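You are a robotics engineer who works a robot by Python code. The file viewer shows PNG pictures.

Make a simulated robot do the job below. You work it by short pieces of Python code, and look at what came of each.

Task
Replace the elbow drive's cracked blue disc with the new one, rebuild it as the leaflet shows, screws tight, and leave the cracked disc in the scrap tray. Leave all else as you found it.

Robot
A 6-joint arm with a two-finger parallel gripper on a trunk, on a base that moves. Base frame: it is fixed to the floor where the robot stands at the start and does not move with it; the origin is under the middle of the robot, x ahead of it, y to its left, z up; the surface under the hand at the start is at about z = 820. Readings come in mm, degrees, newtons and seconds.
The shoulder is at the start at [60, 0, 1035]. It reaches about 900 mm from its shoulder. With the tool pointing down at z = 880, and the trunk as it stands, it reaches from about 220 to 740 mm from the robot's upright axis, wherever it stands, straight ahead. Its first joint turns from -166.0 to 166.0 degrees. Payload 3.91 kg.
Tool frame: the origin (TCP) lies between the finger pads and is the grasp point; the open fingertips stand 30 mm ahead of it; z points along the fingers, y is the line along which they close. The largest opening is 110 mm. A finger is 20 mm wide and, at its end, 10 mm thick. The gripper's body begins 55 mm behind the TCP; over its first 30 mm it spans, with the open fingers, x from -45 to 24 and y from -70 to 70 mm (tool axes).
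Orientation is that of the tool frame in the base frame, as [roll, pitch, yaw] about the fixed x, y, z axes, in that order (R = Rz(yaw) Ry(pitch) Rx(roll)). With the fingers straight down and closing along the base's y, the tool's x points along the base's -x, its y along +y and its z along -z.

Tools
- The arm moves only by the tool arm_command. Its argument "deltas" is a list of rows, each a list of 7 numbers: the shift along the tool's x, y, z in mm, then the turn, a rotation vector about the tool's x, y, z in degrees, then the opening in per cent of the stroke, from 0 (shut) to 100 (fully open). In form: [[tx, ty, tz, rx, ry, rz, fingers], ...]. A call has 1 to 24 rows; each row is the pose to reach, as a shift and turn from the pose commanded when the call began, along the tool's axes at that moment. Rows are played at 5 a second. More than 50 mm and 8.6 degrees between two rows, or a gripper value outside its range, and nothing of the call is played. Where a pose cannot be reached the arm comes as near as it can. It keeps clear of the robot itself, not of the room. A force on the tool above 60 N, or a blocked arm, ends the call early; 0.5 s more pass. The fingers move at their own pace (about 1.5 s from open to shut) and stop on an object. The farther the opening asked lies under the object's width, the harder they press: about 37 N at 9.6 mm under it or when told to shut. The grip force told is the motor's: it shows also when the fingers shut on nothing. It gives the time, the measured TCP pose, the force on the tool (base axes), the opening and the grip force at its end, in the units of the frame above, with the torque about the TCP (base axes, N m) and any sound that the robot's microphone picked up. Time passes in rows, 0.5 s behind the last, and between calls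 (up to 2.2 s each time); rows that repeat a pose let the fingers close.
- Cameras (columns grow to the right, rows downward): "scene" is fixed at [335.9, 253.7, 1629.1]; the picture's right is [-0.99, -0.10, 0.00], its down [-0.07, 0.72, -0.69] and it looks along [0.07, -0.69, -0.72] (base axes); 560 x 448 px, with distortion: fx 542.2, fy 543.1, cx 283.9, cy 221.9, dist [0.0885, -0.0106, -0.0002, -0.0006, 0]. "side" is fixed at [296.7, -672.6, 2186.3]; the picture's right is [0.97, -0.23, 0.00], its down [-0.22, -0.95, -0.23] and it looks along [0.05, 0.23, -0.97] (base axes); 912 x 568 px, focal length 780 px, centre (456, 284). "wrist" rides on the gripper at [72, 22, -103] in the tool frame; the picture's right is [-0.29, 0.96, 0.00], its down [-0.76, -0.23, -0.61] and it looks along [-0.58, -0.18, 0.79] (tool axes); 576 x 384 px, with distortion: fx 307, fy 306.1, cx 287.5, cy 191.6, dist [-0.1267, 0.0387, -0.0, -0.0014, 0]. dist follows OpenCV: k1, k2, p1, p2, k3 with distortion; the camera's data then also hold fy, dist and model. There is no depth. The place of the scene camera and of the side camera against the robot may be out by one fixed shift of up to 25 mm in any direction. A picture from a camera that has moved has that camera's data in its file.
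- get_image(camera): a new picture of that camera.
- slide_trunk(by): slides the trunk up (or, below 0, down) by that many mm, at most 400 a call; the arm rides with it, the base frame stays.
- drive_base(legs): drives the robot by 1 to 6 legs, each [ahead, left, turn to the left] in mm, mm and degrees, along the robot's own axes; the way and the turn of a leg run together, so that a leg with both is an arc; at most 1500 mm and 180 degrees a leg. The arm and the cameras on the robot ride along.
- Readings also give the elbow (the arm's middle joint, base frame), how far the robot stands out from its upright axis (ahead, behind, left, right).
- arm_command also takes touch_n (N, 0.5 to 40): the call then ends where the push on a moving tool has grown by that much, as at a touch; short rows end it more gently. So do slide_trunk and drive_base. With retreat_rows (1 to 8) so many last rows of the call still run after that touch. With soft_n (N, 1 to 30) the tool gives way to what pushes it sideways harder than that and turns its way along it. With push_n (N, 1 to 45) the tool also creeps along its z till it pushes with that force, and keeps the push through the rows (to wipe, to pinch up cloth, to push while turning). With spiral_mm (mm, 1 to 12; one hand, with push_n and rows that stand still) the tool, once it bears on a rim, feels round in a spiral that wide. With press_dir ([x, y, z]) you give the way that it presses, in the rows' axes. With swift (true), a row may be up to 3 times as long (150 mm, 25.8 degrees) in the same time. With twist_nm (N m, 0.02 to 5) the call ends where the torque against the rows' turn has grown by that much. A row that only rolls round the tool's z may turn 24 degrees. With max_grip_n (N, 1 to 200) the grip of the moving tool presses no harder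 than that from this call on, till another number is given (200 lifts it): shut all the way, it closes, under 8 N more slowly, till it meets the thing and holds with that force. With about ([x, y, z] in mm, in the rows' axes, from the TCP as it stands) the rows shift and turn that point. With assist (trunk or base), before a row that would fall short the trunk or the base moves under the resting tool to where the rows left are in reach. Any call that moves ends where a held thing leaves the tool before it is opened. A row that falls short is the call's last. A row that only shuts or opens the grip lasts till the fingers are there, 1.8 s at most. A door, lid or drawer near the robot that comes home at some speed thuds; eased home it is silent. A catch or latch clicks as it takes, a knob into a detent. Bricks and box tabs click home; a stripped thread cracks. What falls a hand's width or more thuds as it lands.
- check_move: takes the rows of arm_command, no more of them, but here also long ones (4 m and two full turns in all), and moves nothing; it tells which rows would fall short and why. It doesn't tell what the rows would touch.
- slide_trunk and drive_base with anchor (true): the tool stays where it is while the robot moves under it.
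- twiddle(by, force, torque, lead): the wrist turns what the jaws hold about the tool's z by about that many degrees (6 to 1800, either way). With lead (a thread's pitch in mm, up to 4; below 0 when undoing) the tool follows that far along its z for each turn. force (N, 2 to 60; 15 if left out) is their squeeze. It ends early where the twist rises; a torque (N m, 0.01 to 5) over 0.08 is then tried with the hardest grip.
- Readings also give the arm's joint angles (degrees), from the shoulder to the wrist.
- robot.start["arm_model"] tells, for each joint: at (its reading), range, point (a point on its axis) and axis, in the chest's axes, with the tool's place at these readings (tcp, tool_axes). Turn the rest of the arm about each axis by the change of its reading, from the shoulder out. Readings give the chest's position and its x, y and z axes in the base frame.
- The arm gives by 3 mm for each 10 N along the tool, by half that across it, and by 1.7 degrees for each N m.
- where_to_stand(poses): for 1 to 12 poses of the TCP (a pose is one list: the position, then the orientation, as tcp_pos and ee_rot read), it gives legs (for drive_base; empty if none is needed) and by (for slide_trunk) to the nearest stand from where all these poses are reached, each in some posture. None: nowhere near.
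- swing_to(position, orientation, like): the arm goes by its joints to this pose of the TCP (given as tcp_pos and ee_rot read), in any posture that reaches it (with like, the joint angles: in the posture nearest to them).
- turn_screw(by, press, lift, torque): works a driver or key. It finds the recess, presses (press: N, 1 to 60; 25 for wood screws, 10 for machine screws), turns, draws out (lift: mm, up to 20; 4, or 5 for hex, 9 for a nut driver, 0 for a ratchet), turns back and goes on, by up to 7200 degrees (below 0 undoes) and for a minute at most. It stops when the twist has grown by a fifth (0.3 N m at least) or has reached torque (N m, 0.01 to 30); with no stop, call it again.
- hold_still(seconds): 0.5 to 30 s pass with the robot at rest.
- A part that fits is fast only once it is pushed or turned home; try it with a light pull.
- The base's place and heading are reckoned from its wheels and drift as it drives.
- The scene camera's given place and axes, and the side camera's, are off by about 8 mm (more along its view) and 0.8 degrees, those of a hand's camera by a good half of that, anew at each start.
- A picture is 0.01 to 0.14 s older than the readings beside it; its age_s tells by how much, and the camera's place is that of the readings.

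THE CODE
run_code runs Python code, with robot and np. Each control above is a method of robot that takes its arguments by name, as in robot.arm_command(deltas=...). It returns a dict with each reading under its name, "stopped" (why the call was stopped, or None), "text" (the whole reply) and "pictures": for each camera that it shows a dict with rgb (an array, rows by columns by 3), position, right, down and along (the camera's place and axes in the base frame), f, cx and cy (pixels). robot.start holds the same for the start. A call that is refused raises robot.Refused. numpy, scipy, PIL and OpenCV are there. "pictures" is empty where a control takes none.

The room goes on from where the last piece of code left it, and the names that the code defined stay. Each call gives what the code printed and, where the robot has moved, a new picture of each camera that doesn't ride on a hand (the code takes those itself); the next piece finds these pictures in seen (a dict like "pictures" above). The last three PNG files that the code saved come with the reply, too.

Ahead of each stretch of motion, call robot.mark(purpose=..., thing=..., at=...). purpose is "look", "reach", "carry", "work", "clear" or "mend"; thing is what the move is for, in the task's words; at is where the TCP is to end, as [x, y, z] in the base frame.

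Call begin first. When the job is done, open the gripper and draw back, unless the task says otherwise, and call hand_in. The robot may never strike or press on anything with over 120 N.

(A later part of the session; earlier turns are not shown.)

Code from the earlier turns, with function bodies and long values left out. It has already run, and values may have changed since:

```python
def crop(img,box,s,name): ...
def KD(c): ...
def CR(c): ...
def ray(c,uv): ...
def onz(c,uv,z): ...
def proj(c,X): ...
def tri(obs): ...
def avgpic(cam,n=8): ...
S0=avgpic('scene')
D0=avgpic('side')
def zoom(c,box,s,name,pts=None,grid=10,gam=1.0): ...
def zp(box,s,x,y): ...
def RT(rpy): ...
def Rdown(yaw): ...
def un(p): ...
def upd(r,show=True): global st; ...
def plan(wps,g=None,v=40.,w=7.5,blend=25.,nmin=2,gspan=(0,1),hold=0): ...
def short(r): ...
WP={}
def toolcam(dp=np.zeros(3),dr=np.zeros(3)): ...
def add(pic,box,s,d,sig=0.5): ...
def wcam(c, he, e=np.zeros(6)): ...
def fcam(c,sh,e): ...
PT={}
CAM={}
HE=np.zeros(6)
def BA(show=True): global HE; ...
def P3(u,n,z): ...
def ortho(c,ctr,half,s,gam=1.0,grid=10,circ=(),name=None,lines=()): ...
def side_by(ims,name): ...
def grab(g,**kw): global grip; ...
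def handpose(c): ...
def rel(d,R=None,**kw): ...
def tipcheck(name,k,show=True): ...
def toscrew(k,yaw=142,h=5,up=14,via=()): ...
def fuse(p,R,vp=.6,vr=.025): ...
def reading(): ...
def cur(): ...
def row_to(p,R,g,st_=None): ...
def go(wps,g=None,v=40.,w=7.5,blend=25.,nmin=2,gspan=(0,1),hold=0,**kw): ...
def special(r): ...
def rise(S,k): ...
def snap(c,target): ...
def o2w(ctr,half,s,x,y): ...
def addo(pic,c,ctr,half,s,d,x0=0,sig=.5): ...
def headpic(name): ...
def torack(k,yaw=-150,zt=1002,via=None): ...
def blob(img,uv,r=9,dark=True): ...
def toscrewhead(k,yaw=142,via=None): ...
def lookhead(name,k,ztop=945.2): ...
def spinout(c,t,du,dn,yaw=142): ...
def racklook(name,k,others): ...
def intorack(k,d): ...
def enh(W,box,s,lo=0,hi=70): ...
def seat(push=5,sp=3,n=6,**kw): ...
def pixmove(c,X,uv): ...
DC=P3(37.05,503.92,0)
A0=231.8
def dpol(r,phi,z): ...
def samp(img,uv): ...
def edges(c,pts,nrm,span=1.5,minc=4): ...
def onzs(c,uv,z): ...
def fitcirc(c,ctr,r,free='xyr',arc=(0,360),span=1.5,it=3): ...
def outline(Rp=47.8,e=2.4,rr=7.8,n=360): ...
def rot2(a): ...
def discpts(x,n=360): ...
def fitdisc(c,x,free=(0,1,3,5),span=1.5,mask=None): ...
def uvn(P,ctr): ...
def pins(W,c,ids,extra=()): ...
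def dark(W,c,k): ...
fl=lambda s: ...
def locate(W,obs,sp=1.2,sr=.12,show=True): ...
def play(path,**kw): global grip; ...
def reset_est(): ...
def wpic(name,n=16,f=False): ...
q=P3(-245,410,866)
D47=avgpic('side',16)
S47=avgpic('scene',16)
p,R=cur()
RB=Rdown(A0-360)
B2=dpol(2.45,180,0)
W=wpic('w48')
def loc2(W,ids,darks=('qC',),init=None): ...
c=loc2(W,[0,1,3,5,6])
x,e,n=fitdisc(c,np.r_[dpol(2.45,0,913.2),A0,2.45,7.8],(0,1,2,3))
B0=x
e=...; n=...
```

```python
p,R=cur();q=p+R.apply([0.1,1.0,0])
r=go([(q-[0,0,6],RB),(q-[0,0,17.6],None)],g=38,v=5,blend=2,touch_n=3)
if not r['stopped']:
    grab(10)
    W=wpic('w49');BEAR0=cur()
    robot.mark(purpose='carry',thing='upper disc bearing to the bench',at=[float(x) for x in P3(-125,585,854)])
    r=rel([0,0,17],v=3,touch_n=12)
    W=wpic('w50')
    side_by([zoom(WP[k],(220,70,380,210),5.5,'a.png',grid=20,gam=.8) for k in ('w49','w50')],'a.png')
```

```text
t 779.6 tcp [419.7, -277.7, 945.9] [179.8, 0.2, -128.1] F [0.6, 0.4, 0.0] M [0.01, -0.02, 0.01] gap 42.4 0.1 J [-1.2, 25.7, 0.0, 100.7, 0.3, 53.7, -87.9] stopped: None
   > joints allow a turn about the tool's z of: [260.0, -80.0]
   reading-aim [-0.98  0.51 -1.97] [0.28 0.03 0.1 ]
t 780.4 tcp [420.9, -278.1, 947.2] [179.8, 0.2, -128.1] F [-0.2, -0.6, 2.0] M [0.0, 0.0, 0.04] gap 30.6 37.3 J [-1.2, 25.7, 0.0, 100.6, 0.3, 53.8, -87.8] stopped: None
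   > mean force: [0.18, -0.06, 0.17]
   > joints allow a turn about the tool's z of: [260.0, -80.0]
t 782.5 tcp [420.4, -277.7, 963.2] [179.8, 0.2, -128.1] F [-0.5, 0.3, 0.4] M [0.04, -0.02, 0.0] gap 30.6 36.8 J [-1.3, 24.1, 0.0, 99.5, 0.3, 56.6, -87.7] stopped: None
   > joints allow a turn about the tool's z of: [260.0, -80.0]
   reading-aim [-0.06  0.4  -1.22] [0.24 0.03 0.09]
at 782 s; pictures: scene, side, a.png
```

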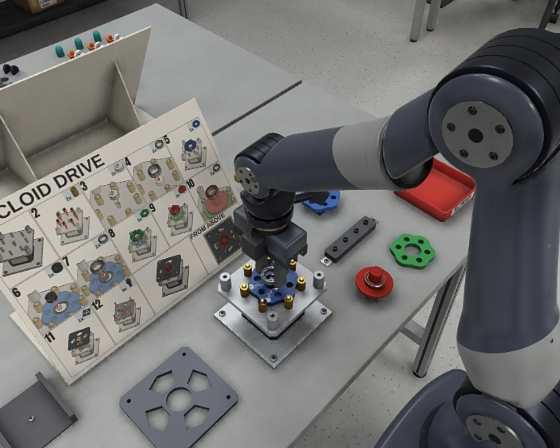

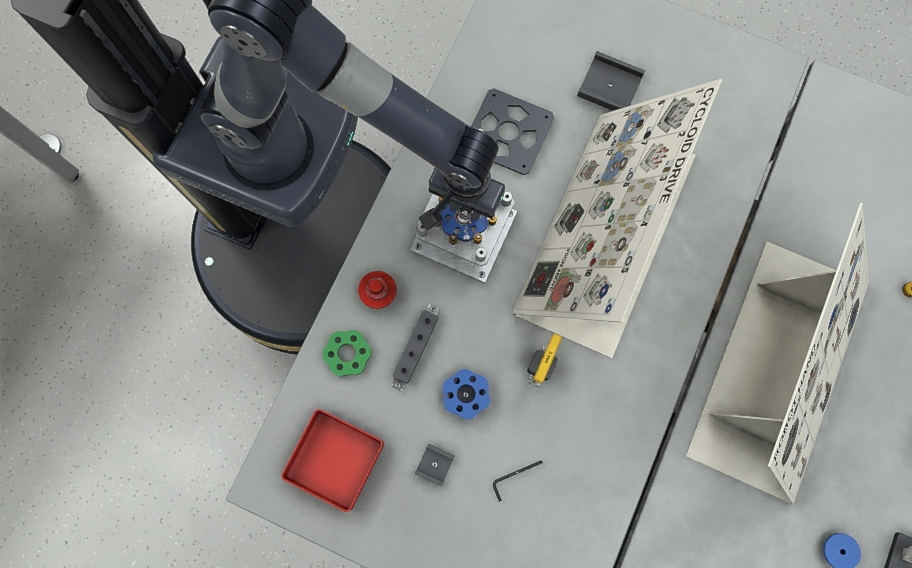

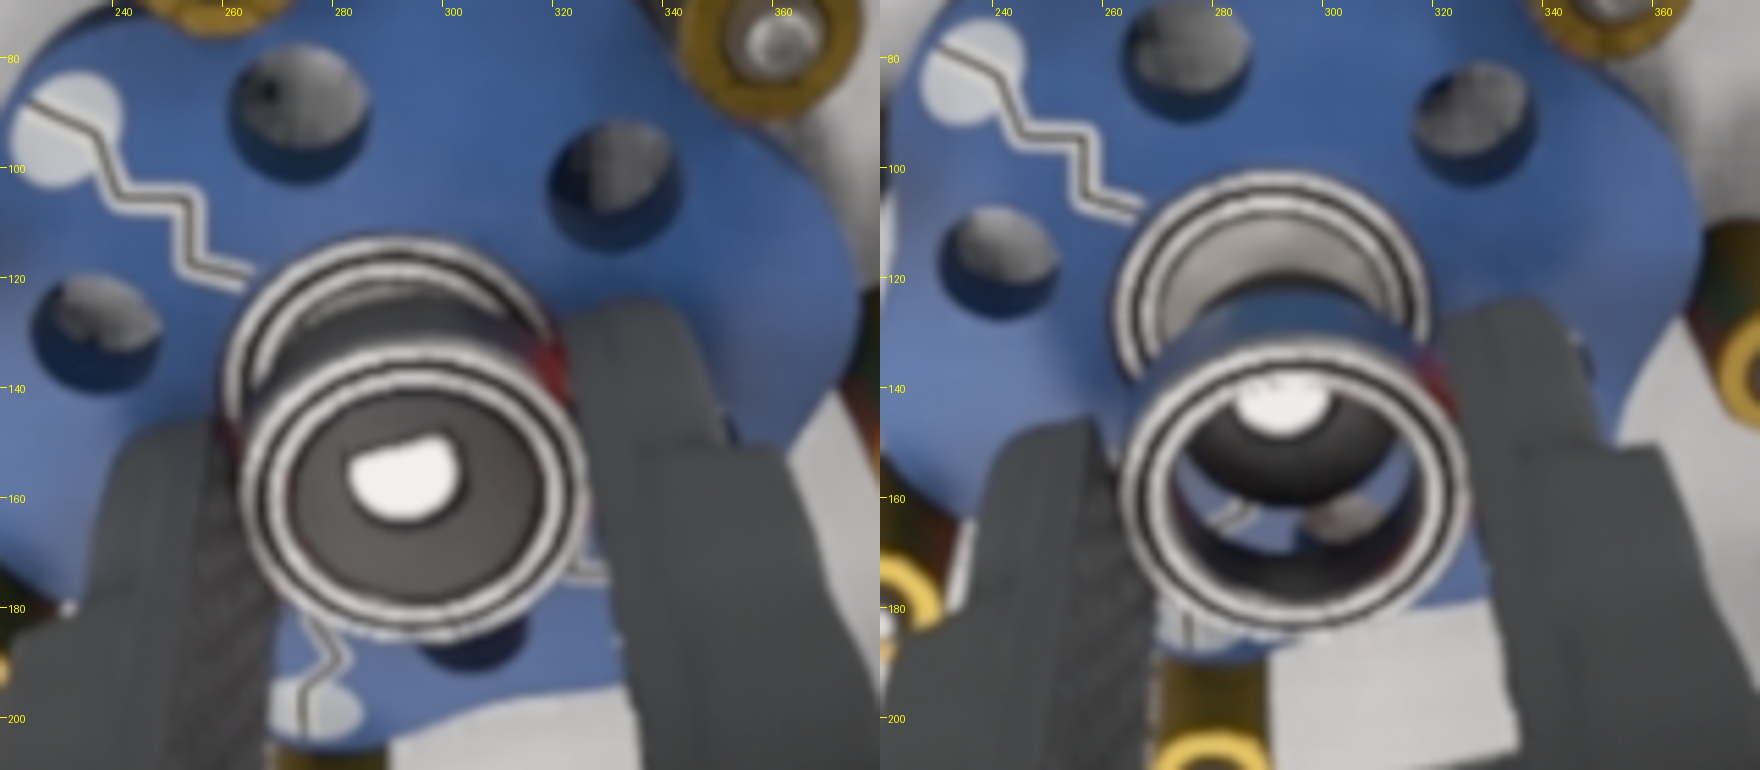

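```python
def setdown(q,zt,via,zlow=846,R=None):
    p,R0=cur()
    go([(np.r_[p[:2],zt],None),(np.r_[via[:2],zt],None),(q+[0,0,60],R),(q,None)],v=32,blend=15)
    return go([(np.r_[q[:2],zlow],None)],v=3,touch_n=3)
r=setdown(P3(-120,585,863),990,P3(-85,570,0))
W=wpic('w51');BEAR1=cur()
if r['stopped']:
    p,R=cur();robot.mark(purpose='clear',thing='upper disc bearing',at=[float(p[0]),float(p[1]),900]);grab(39)
    robot.mark(purpose='reach',thing='black cam',at=[float(B2[0]),float(B2[1]),947])
    go([(p+[0,0,50],None),(P3(-90,570,990),None),(B2+[0,0,995],RB),(B2+[0,0,964],None)],g=32,gspan=(.25,1),v=38,blend=15,hold=1)
    W=wpic('w52');c=loc2(W,[0,1,3,5,6])
    zoom(W,(180,20,420,230),4.5,'a.png',grid=20,gam=.7,pts=proj(c,[PT['P%d'%i] for i in range(7)]))
    y,e,n=fitcirc(c,B2+[0,0,923.2],11,'xyr',span=.9,arc=(60,300));print(un(y[:3]-DC),y[3],e,n,c['R'].inv().apply(y[:3]-c['tcp']))
    ortho(c,DC+[0,0,923.2],20,20,gam=.6,grid=5,circ=[(2.45,0,11),(0,0,5)],name='b.png')
```

```text
t 785.2 tcp [388.1, -454.8, 861.7] [179.7, 0.2, -128.1] F [0.0, -0.1, -0.4] M [-0.04, 0.02, 0.02] gap 30.6 37.1 J [18.2, 47.2, 0.0, 82.0, 0.2, 51.0, -107.2] stopped: None
   > joints allow a turn about the tool's z of: [280.0, -60.0]
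   reading-aim [ 0.99 -0.08 -1.3 ] [0.28 0.1  0.08]
t 787.1 tcp [386.7, -455.0, 851.2] [179.8, 0.2, -128.1] F [-1.3, -0.4, 0.1] M [0.03, 0.01, 0.01] gap 30.6 36.8 J [18.2, 48.5, 0.0, 82.2, 0.2, 49.6, -107.2] stopped: stopped in row 7: the force on the tool changed by as much as was asked; the commanded pose now lies on the row's line, as far along as the tool got
   > joints allow a turn about the tool's z of: [280.0, -60.0]
   > stopped in row 7: the force on the tool changed by as much as was asked; the commanded pose now lies on the row's line, as far along as the tool got
t 787.6 tcp [388.7, -455.0, 851.5] [179.7, 0.2, -128.1] F [-0.2, 0.0, 0.3] M [0.02, 0.03, -0.01] gap 42.8 0.1 J [18.2, 48.5, 0.0, 82.0, 0.2, 49.7, -107.2] stopped: None
   > mean force: [0.17, 0.53, 0.51]
   > joints allow a turn about the tool's z of: [280.0, -60.0]
t 790.3 tcp [421.6, -277.8, 966.4] [179.9, 0.1, -128.1] F [-1.2, 0.5, -0.7] M [-0.03, 0.0, 0.01] gap 34.8 0.0 J [-1.3, 23.9, 0.0, 99.4, 0.1, 56.9, -87.6] stopped: None
   > joints allow a turn about the tool's z of: [260.0, -80.0]
   reading-aim [0.18 1.32 2.4 ] [0.14 0.02 0.1 ]
pose fix [-0.1  -1.84 -1.14 -0.04  0.04 -0.14] res [ 0.65  0.15 -0.1  -0.32  0.04 -0.68 -0.22 -0.01  0.11  0.71 -0.66 -0.12]
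pose fix [-0.1  -1.83 -1.15 -0.04  0.04 -0.14] res [ 0.77  0.17 -0.12 -0.32  0.04 -0.68 -0.23 -0.02  0.1   0.7  -0.69 -0.12]
hand [ 420.97 -280.43  964.75] [ 179.83    0.07 -128.22] reading [ 421.6 -277.8  966.4] camread [ 420.55 -279.4   965.41] est [ 421.46 -278.81  964.57]
[  2.23  -0.12 923.2 ] 11.362343976902173 0.11039592352748784 71 [-1.03  0.47 41.56]
at 790 s; pictures: scene, side, a.png, b.png
```

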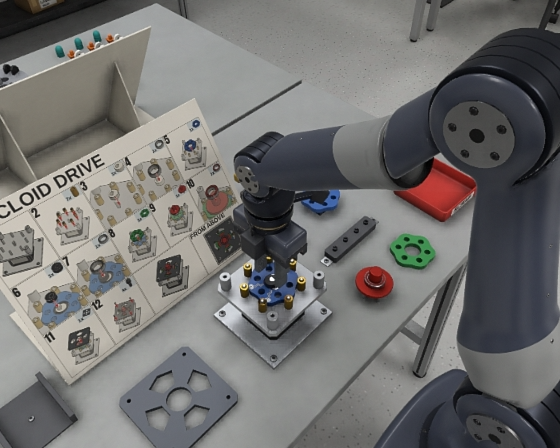

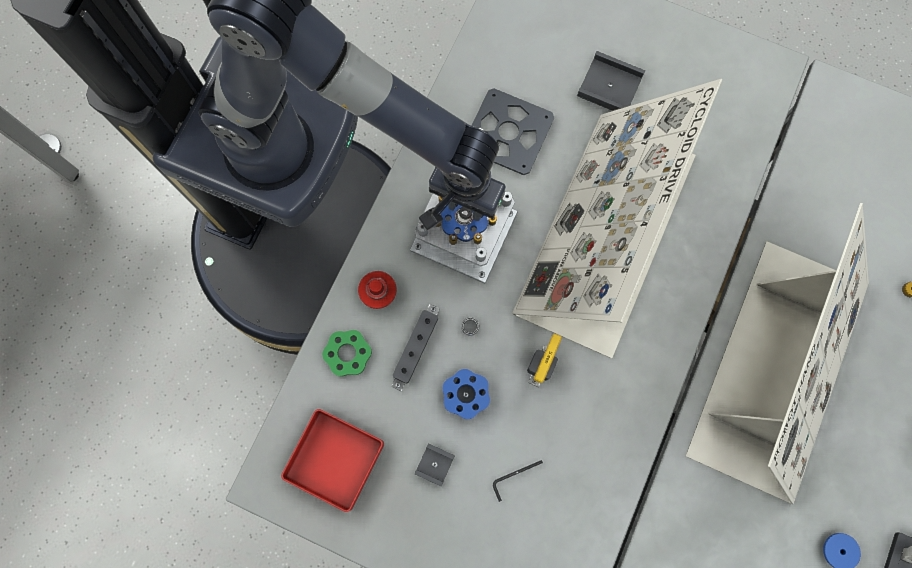

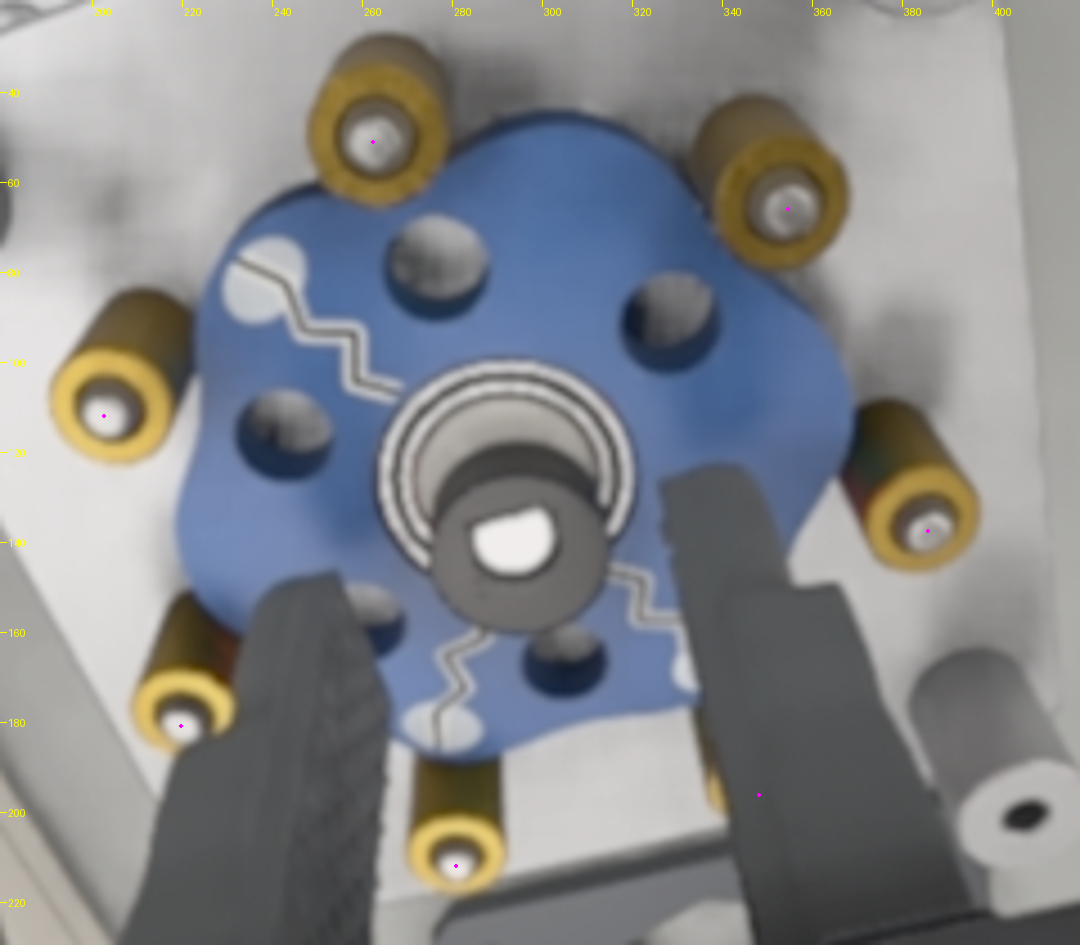

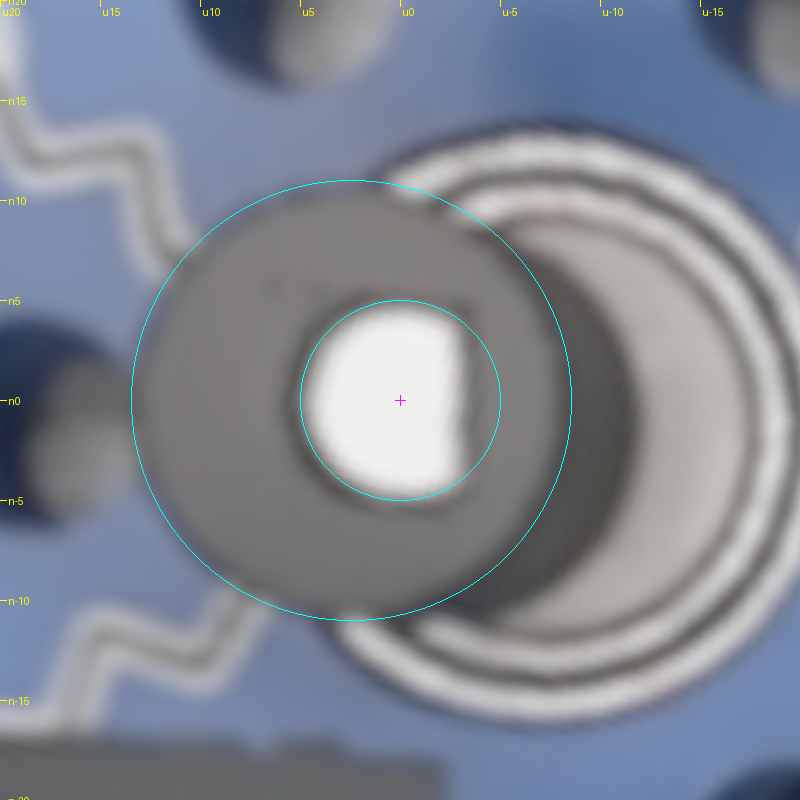

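```python
p,R=cur();q=p+R.apply([-0.7,0.4,0])
r=go([(q-[0,0,6],RB),(q-[0,0,18.0],None)],g=29,v=5,blend=2,touch_n=3)
if not r['stopped']:
    grab(4)
    W=wpic('w53');CAM0=cur()
    robot.mark(purpose='carry',thing='black cam to the bench',at=[float(x) for x in P3(-170,570,853)])
    r=rel([0,0,17],v=3,touch_n=15)
    W=wpic('w54')
    side_by([zoom(WP[k],(235,85,365,205),6.5,'a.png',grid=10,gam=.7) for k in ('w53','w54')],'a.png')
```

```text
t 791.8 tcp [422.2, -276.9, 946.7] [179.9, 0.0, -128.1] F [-0.8, -0.4, -0.1] M [-0.01, 0.04, 0.0] gap 31.6 0.0 J [-1.4, 26.0, 0.0, 100.5, 0.1, 53.6, -87.5] stopped: None
   > joints allow a turn about the tool's z of: [260.0, -80.0]
   reading-aim [0.62 1.11 0.13] [0.06 0.08 0.1 ]
t 792.4 tcp [421.4, -278.5, 947.2] [179.8, 0.0, -128.1] F [0.4, 1.1, 0.0] M [-0.01, 0.0, -0.03] gap 20.2 36.9 J [-1.4, 25.9, 0.0, 100.5, 0.1, 53.7, -87.5] stopped: None
   > mean force: [-0.02, -0.04, 0.22]
   > joints allow a turn about the tool's z of: [260.0, -80.0]
t 794.3 tcp [422.3, -278.3, 962.2] [179.8, 0.0, -128.1] F [0.2, -0.2, -0.1] M [0.04, 0.0, 0.01] gap 20.1 37.2 J [-1.5, 24.2, 0.0, 99.4, 0.1, 56.5, -87.4] stopped: None
   > joints allow a turn about the tool's z of: [260.0, -80.0]
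   reading-aim [ 0.59 -0.51 -1.4 ] [0.12 0.15 0.09]
at 794 s; pictures: scene, side, a.png
```

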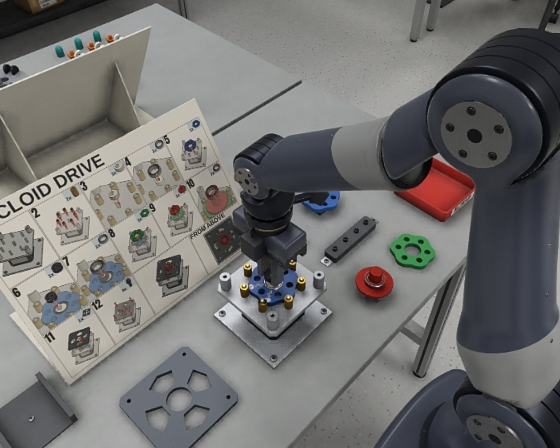

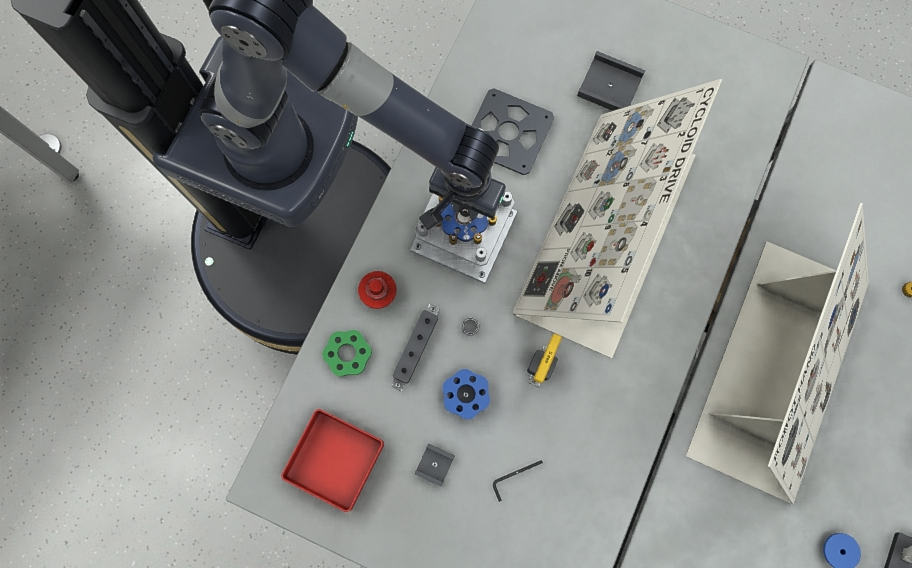

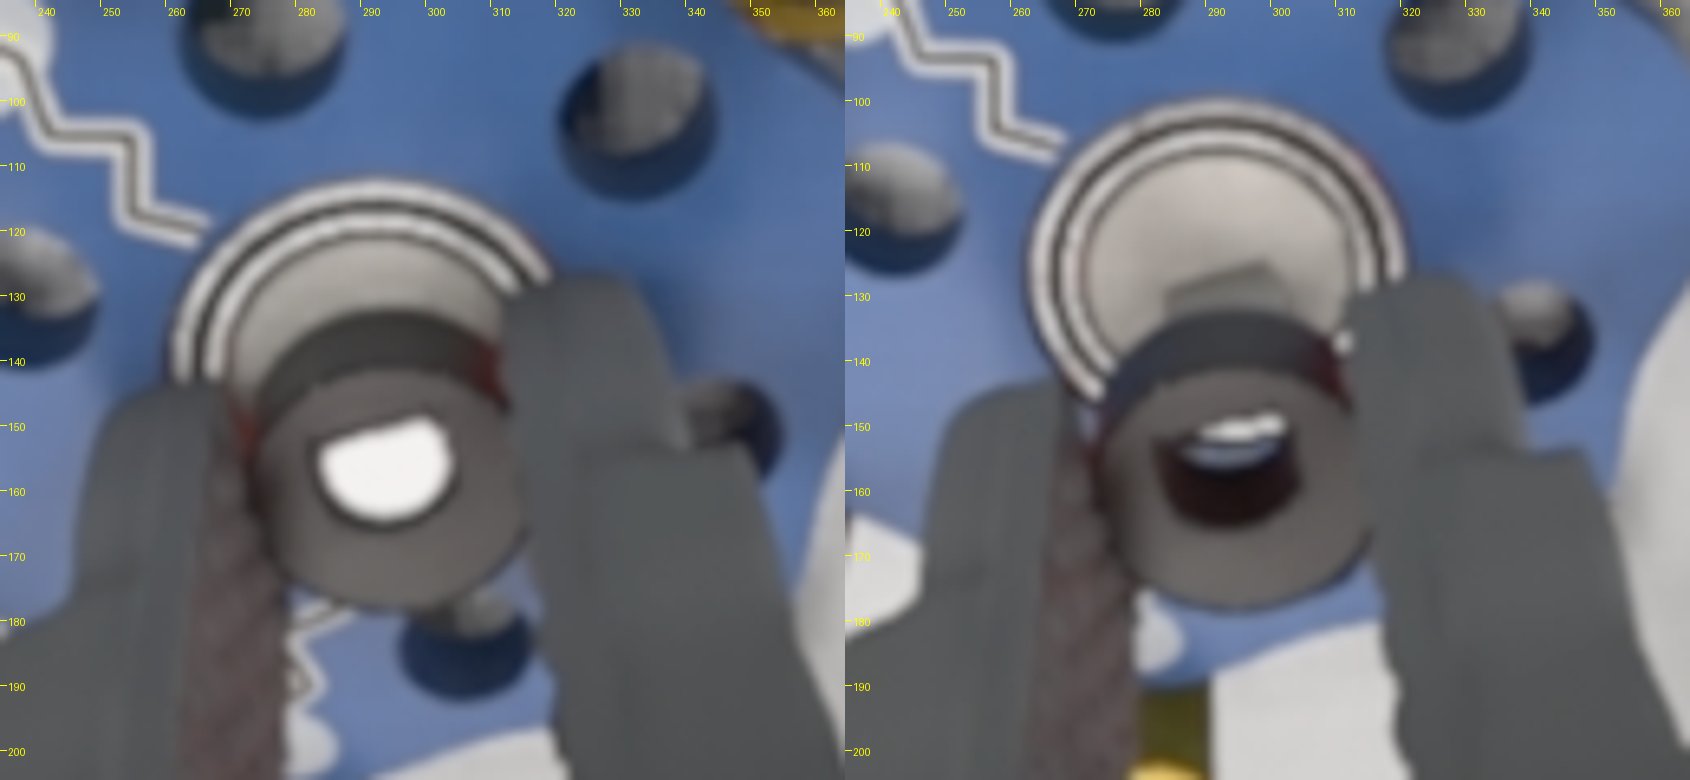

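```python
r=setdown(P3(-170,570,862),990,P3(-100,560,0))
W=wpic('w55');CAM1=cur()
BP=dpol(9.0,0,0)
if r['stopped']:
    p,R=cur();robot.mark(purpose='clear',thing='black cam',at=[float(p[0]),float(p[1]),900]);grab(30)
    W=wpic('w55b')
    robot.mark(purpose='reach',thing='cracked blue disc',at=[float(BP[0]),float(BP[1]),937])
    go([(p+[0,0,50],None),(P3(-100,555,990),None),(BP+[0,0,995],RB),(BP+[0,0,961],None)],g=84,gspan=(.25,1),v=38,blend=15,hold=2)
    W=wpic('w56');c=loc2(W,[0,1,3,4,6]);C56=c
    zoom(W,(130,0,470,260),4,'a.png',grid=20,gam=.8,pts=proj(c,[PT['P%d'%i] for i in range(7)]))
    x,e,n=fitdisc(c,B0,(0,1,2,3));print('blue',un(x[:3]-DC),x[3]-A0,e,n,c['R'].inv().apply(x[:3]-c['tcp']),'BP in tool',c['R'].inv().apply(BP+[0,0,961]-c['tcp']))
    ortho(c,DC+[0,0,923.2],20,20,gam=.8,grid=5,circ=[(0,0,5)],name='b.png')
```

```text
t 797.3 tcp [342.5, -486.8, 861.0] [179.8, 0.0, -128.1] F [0.0, -0.4, -1.8] M [0.03, -0.01, 0.02] gap 20.1 36.7 J [24.5, 47.7, 0.0, 81.3, 0.0, 51.1, -113.3] stopped: None
   > joints allow a turn about the tool's z of: [280.0, -60.0]
   reading-aim [-2.   -1.91 -1.  ] [0.11 0.13 0.08]
t 799.3 tcp [345.2, -484.9, 850.0] [179.8, 0.1, -128.1] F [-0.3, 0.5, 0.6] M [0.0, 0.0, 0.01] gap 20.1 36.6 J [24.2, 48.9, 0.0, 81.5, 0.0, 49.7, -113.1] stopped: stopped in row 8: the force on the tool changed by as much as was asked; the commanded pose now lies on the row's line, as far along as the tool got
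   > joints allow a turn about the tool's z of: [280.0, -60.0]
   > stopped in row 8: the force on the tool changed by as much as was asked; the commanded pose now lies on the row's line, as far along as the tool got
t 800.1 tcp [345.2, -484.9, 849.7] [179.7, 0.1, -128.1] F [0.2, -0.3, -0.1] M [0.02, 0.03, 0.01] gap 33.4 0.1 J [24.2, 49.0, 0.0, 81.5, 0.0, 49.8, -113.0] stopped: None
   > mean force: [-0.11, 0.0, -0.06]
   > joints allow a turn about the tool's z of: [280.0, -60.0]
t 802.7 tcp [414.5, -288.8, 962.4] [179.8, -0.2, -128.1] F [1.0, 0.5, 0.0] M [0.01, 0.03, 0.0] gap 92.8 0.0 J [0.4, 24.2, 0.0, 99.6, -0.1, 56.3, -89.2] stopped: None
   > mean force: [0.61, -0.35, -0.36]
   > joints allow a turn about the tool's z of: [260.0, -80.0]
   reading-aim [ 0.16 -0.68  1.4 ] [-0.03  0.28  0.1 ]
pose fix [-0.03 -1.44  0.47 -0.03  0.02 -0.06] res [ 0.62 -0.08 -0.13 -0.03 -0.05 -0.35 -0.02 -0.03 -0.01  0.36 -0.48  0.02]
pose fix [-0.03 -1.44  0.47 -0.03  0.02 -0.06] res [ 0.62 -0.08 -0.13 -0.03 -0.05 -0.35 -0.02 -0.03 -0.01  0.36 -0.48  0.02]
hand [ 414.1  -289.61  961.88] [ 179.8    -0.15 -128.19] reading [ 414.5 -288.8  962.4] camread [ 413.77 -287.55  960.41] est [ 414.38 -288.28  961.34]
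blue [ -2.85  -0.14 913.47] 0.08460718082881158 0.10086038036606834 180 [-7.6   0.69 48.39] BP in tool [-1.32  0.73  0.87]
at 803 s; pictures: scene, side, a.png, b.png
```

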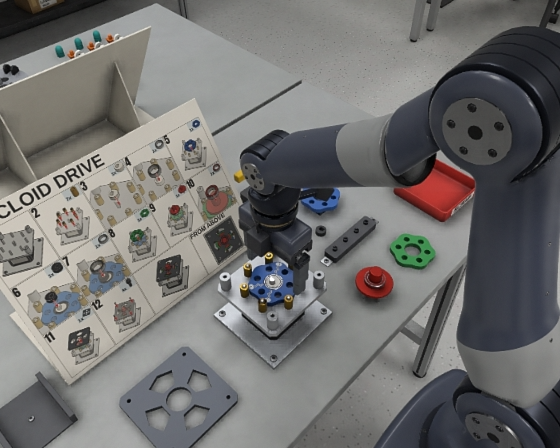

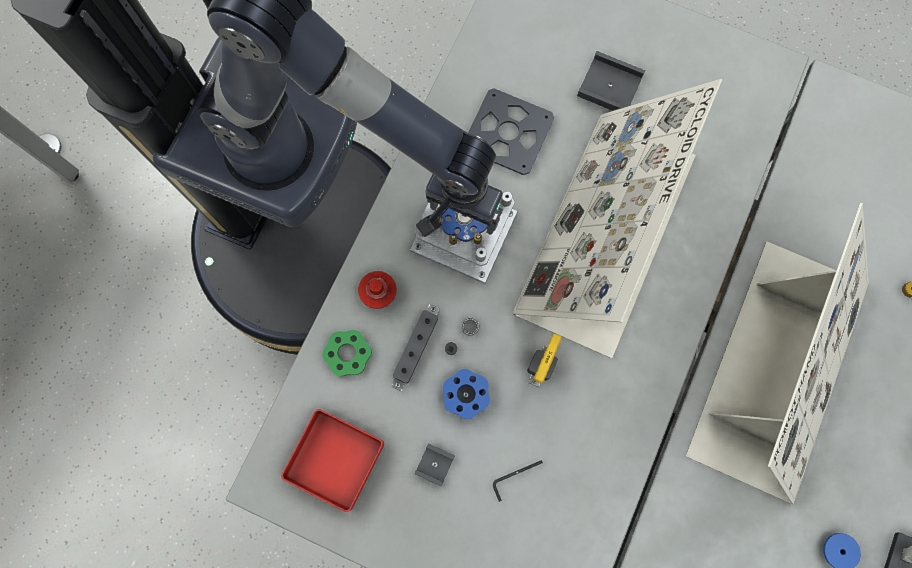

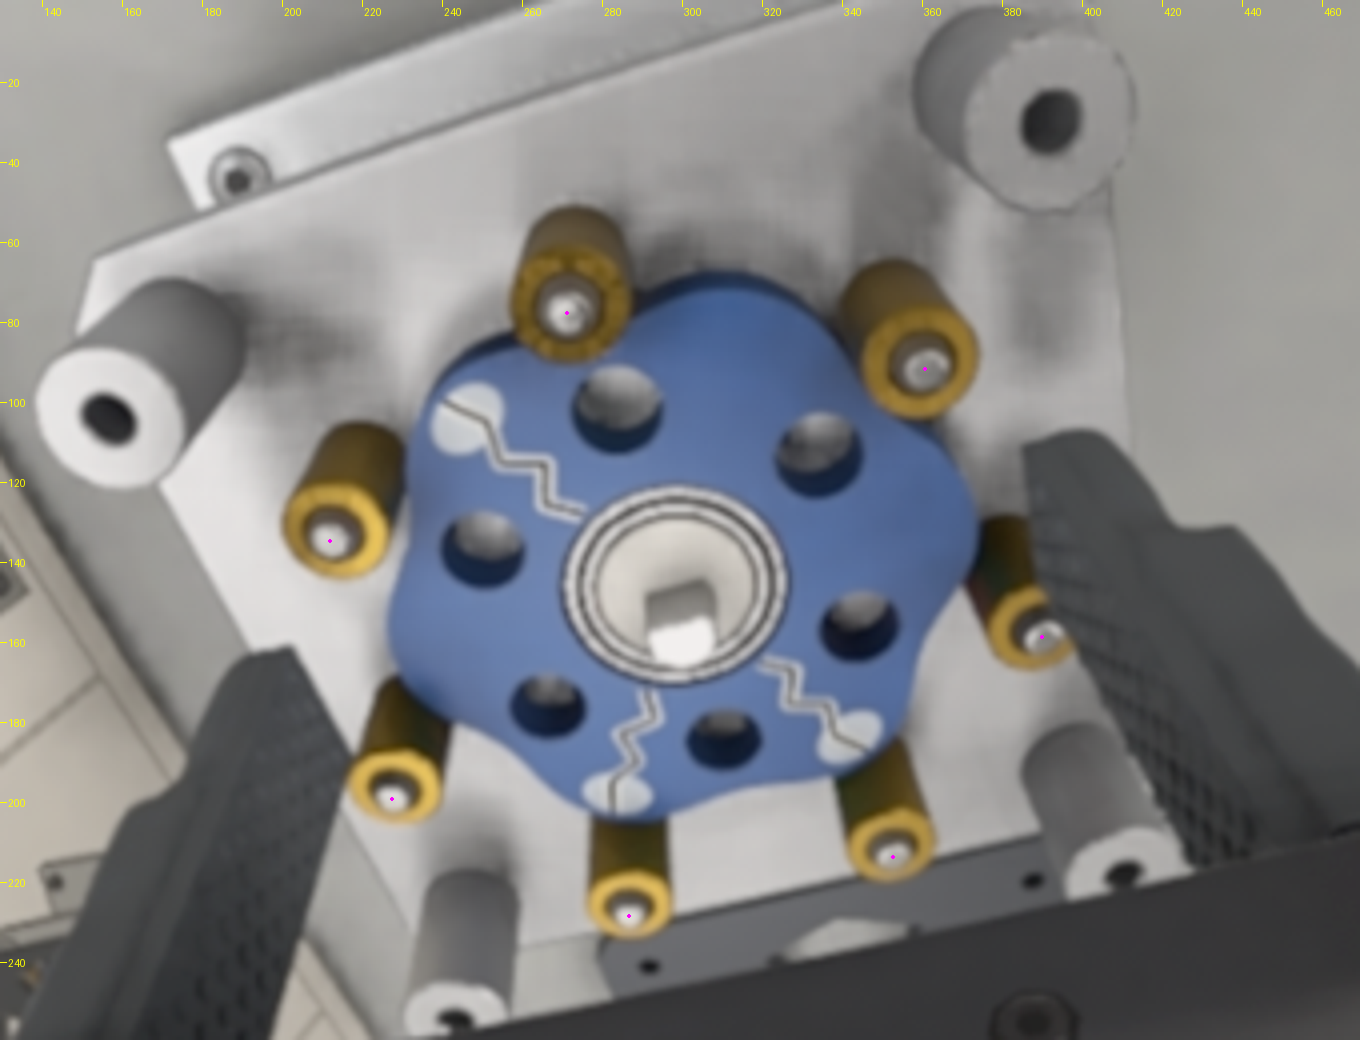

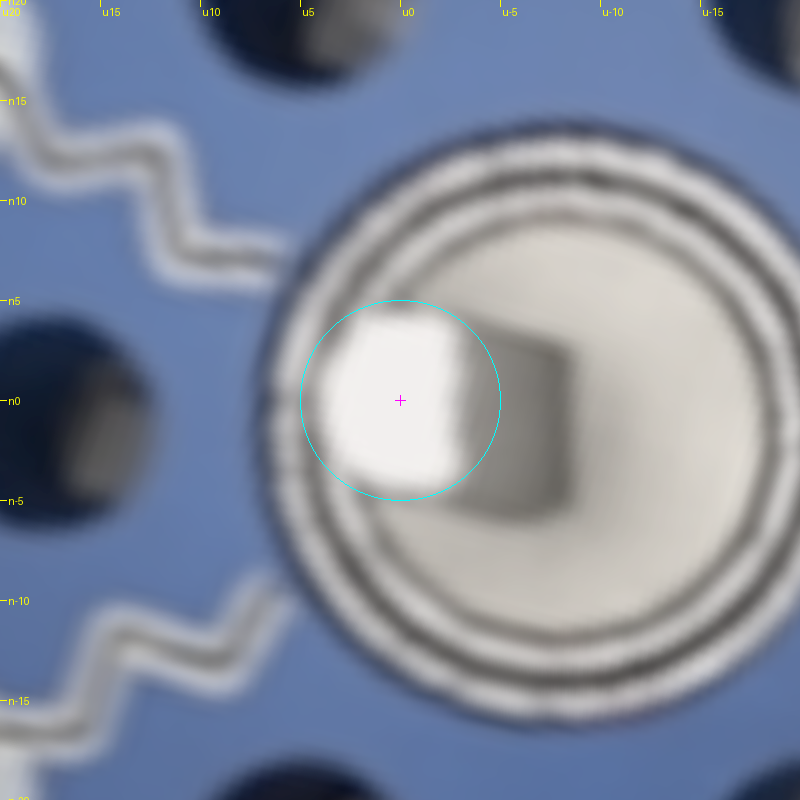

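```python
p,R=cur();q=p+R.apply([-1.0,0.6,0])
r=go([(q-[0,0,3],RB),(q-[0,0,24.2],None)],v=4,blend=1,touch_n=3)
if not r['stopped']:
    grab(60)
    W=wpic('w57');BLUE0=cur()
    robot.mark(purpose='carry',thing='cracked blue disc to the scrap tray',at=[104,-620,858])
    r=rel([0,0,28],v=3,touch_n=12)
    W=wpic('w58')
    side_by([zoom(WP[k],(170,40,430,250),3.5,'a.png',grid=20,gam=.8) for k in ('w57','w58')],'a.png')
T0=onz(CAM['side'],(333,460),830);print(un(T0))
side_by([ortho(dict(CAM[k],rgb=I['rgb']),np.r_[T0[:2],845],90,4,grid=20) for k,I in (('side',D0),('scene',S0))],'b.png')
```

```text
t 805.0 tcp [415.4, -286.3, 938.9] [179.9, -0.2, -128.1] F [0.9, -0.9, -0.5] M [-0.02, 0.0, 0.0] gap 92.8 0.1 J [0.1, 26.8, 0.0, 101.1, -0.1, 52.2, -89.0] stopped: None
   > joints allow a turn about the tool's z of: [260.0, -80.0]
   reading-aim [0.88 0.83 1.76] [-0.1  0.2  0.1]
t 805.6 tcp [415.2, -286.4, 938.6] [179.9, -0.2, -128.1] F [0.6, -0.1, -0.1] M [-0.01, 0.0, 0.02] gap 84.2 37.3 J [0.2, 26.9, 0.0, 101.1, -0.1, 52.1, -89.0] stopped: None
   > mean force: [-0.33, -0.04, 0.23]
   > joints allow a turn about the tool's z of: [260.0, -80.0]
t 808.5 tcp [415.8, -287.6, 966.4] [179.8, -0.2, -128.1] F [-0.6, -0.8, -0.2] M [-0.02, -0.02, -0.02] gap 84.2 36.8 J [0.1, 23.8, 0.0, 99.3, -0.1, 57.1, -89.0] stopped: None
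   > joints allow a turn about the tool's z of: [260.0, -80.0]
   reading-aim [ 1.1  -0.64  0.91] [-0.02  0.26  0.09]
[-425.36  468.59  830.  ]
at 809 s; pictures: scene, side, a.png, b.png
```

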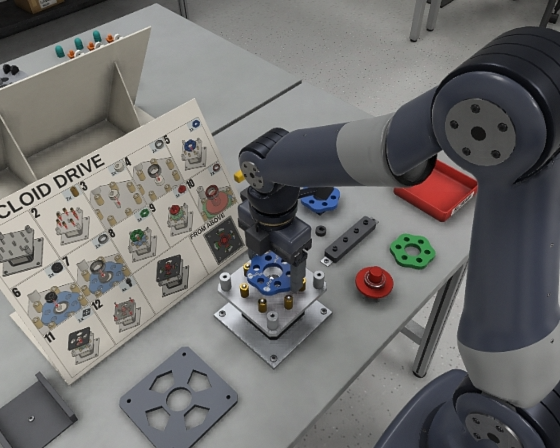

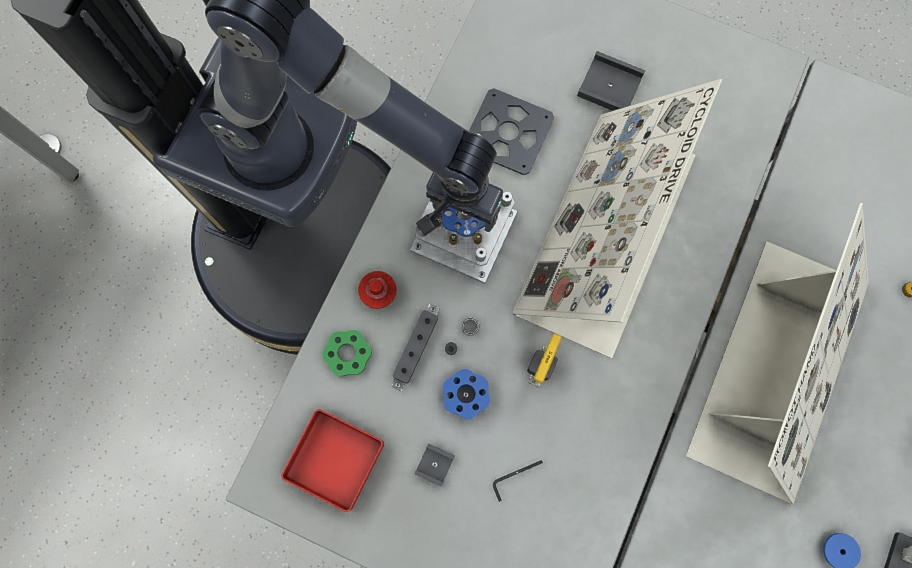

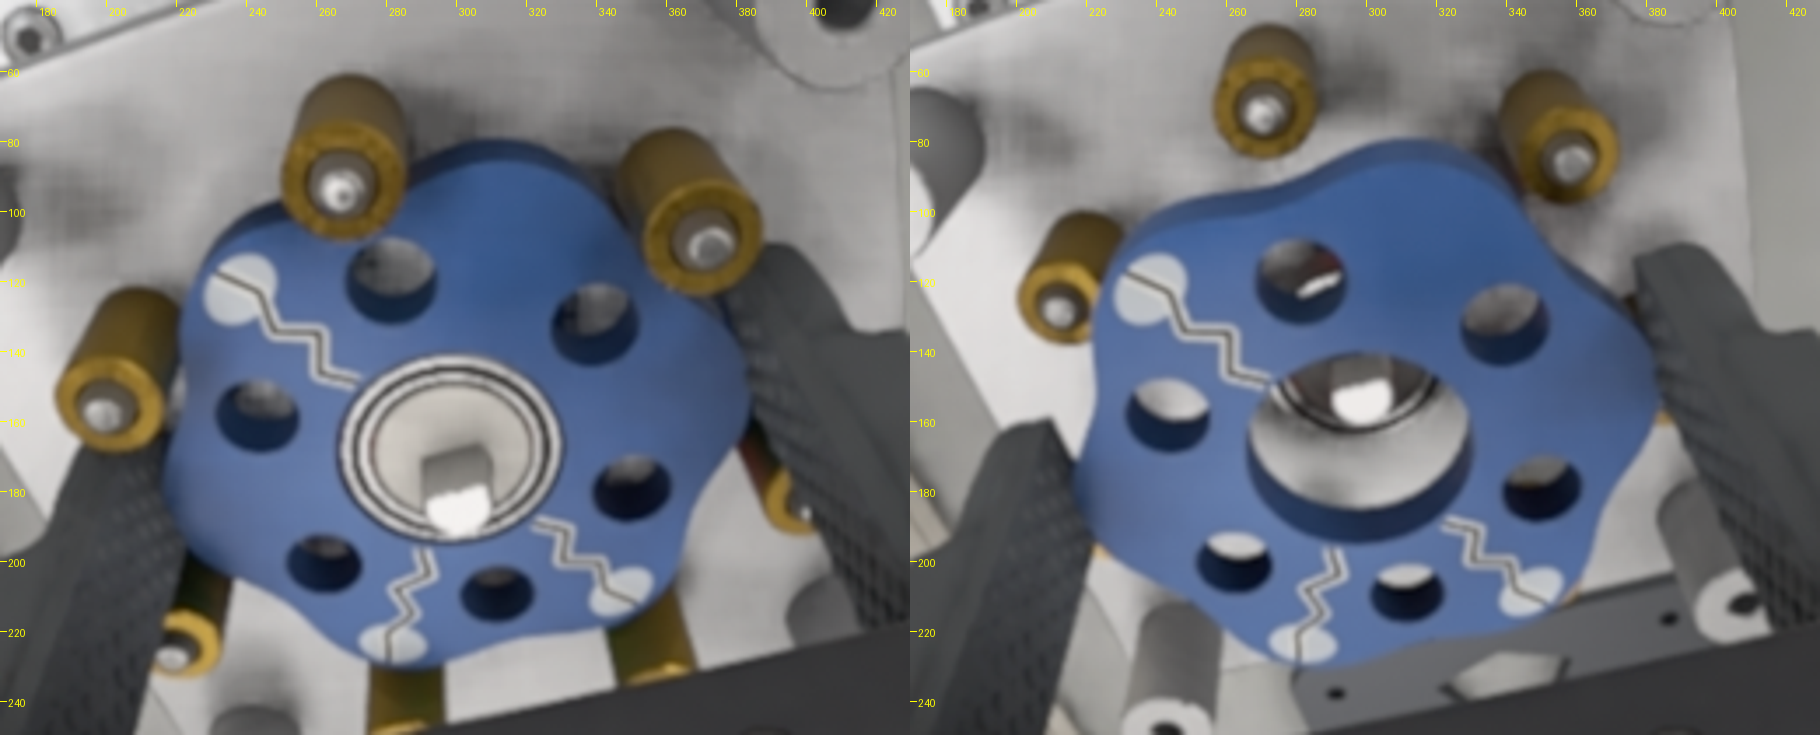

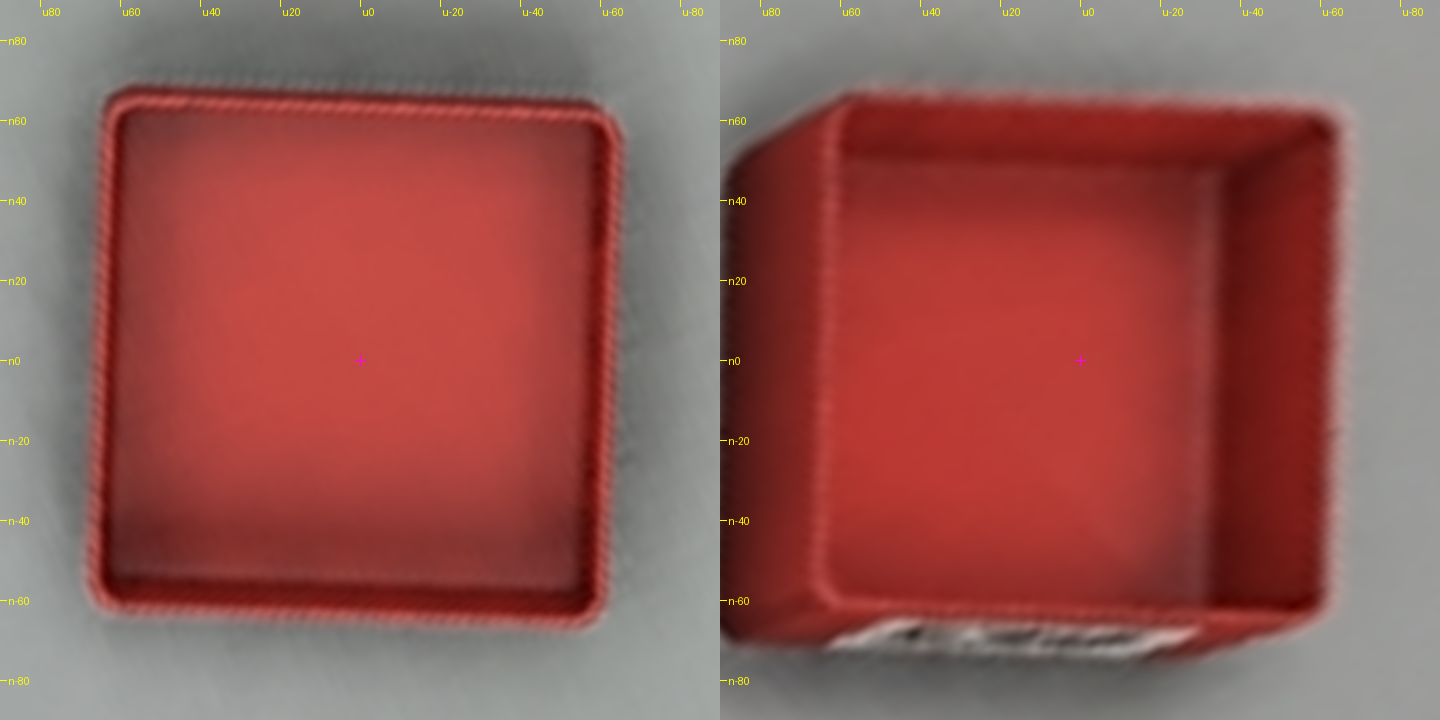

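```python
RTY=Rdown(-166);TC_=P3(-424,469,0)+RTY.apply([5,0,0])
p,R=cur()
go([(np.r_[p[:2],990],None),(P3(-100,495,990),Rdown(-136)),(TC_+[0,0,935],RTY),(TC_+[0,0,872],None)],v=36,blend=18)
r=go([(TC_+[0,0,850],None)],v=4,touch_n=3)
W=wpic('w59');zoom(W,(50,0,526,280),2.5,'a.png',grid=20,gam=.8)
D59=avgpic('side',16);S59=avgpic('scene',16)
side_by([ortho(dict(CAM[k],rgb=I['rgb']),DC+[0,0,913.5],60,6,gam=.8) for k,I in (('side',D59),('scene',S59))],'b.png')
```

```text
t 813.0 tcp [104.1, -624.3, 871.5] [180.0, 0.2, -165.8] F [0.2, 0.7, 0.3] M [0.04, -0.02, 0.01] gap 84.2 37.1 J [53.5, 56.5, 0.0, 61.5, 0.1, 62.0, -104.7] stopped: None
   > joints allow a turn about the tool's z of: [270.0, -60.0]
   reading-aim [ 0.41 -0.23 -0.5 ] [ 0.05 -0.19  0.2 ]
t 815.0 tcp [102.7, -623.2, 855.2] [180.0, 0.2, -165.8] F [-0.3, -0.8, 0.1] M [0.02, 0.0, 0.03] gap 84.2 37.0 J [53.5, 57.7, 0.0, 62.3, 0.1, 60.1, -104.8] stopped: stopped in row 8: the force on the tool changed by as much as was asked; the commanded pose now lies on the row's line, as far along as the tool got
   > joints allow a turn about the tool's z of: [270.0, -60.0]
   > stopped in row 8: the force on the tool changed by as much as was asked; the commanded pose now lies on the row's line, as far along as the tool got
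at 815 s; pictures: scene, side, a.png, b.png
```

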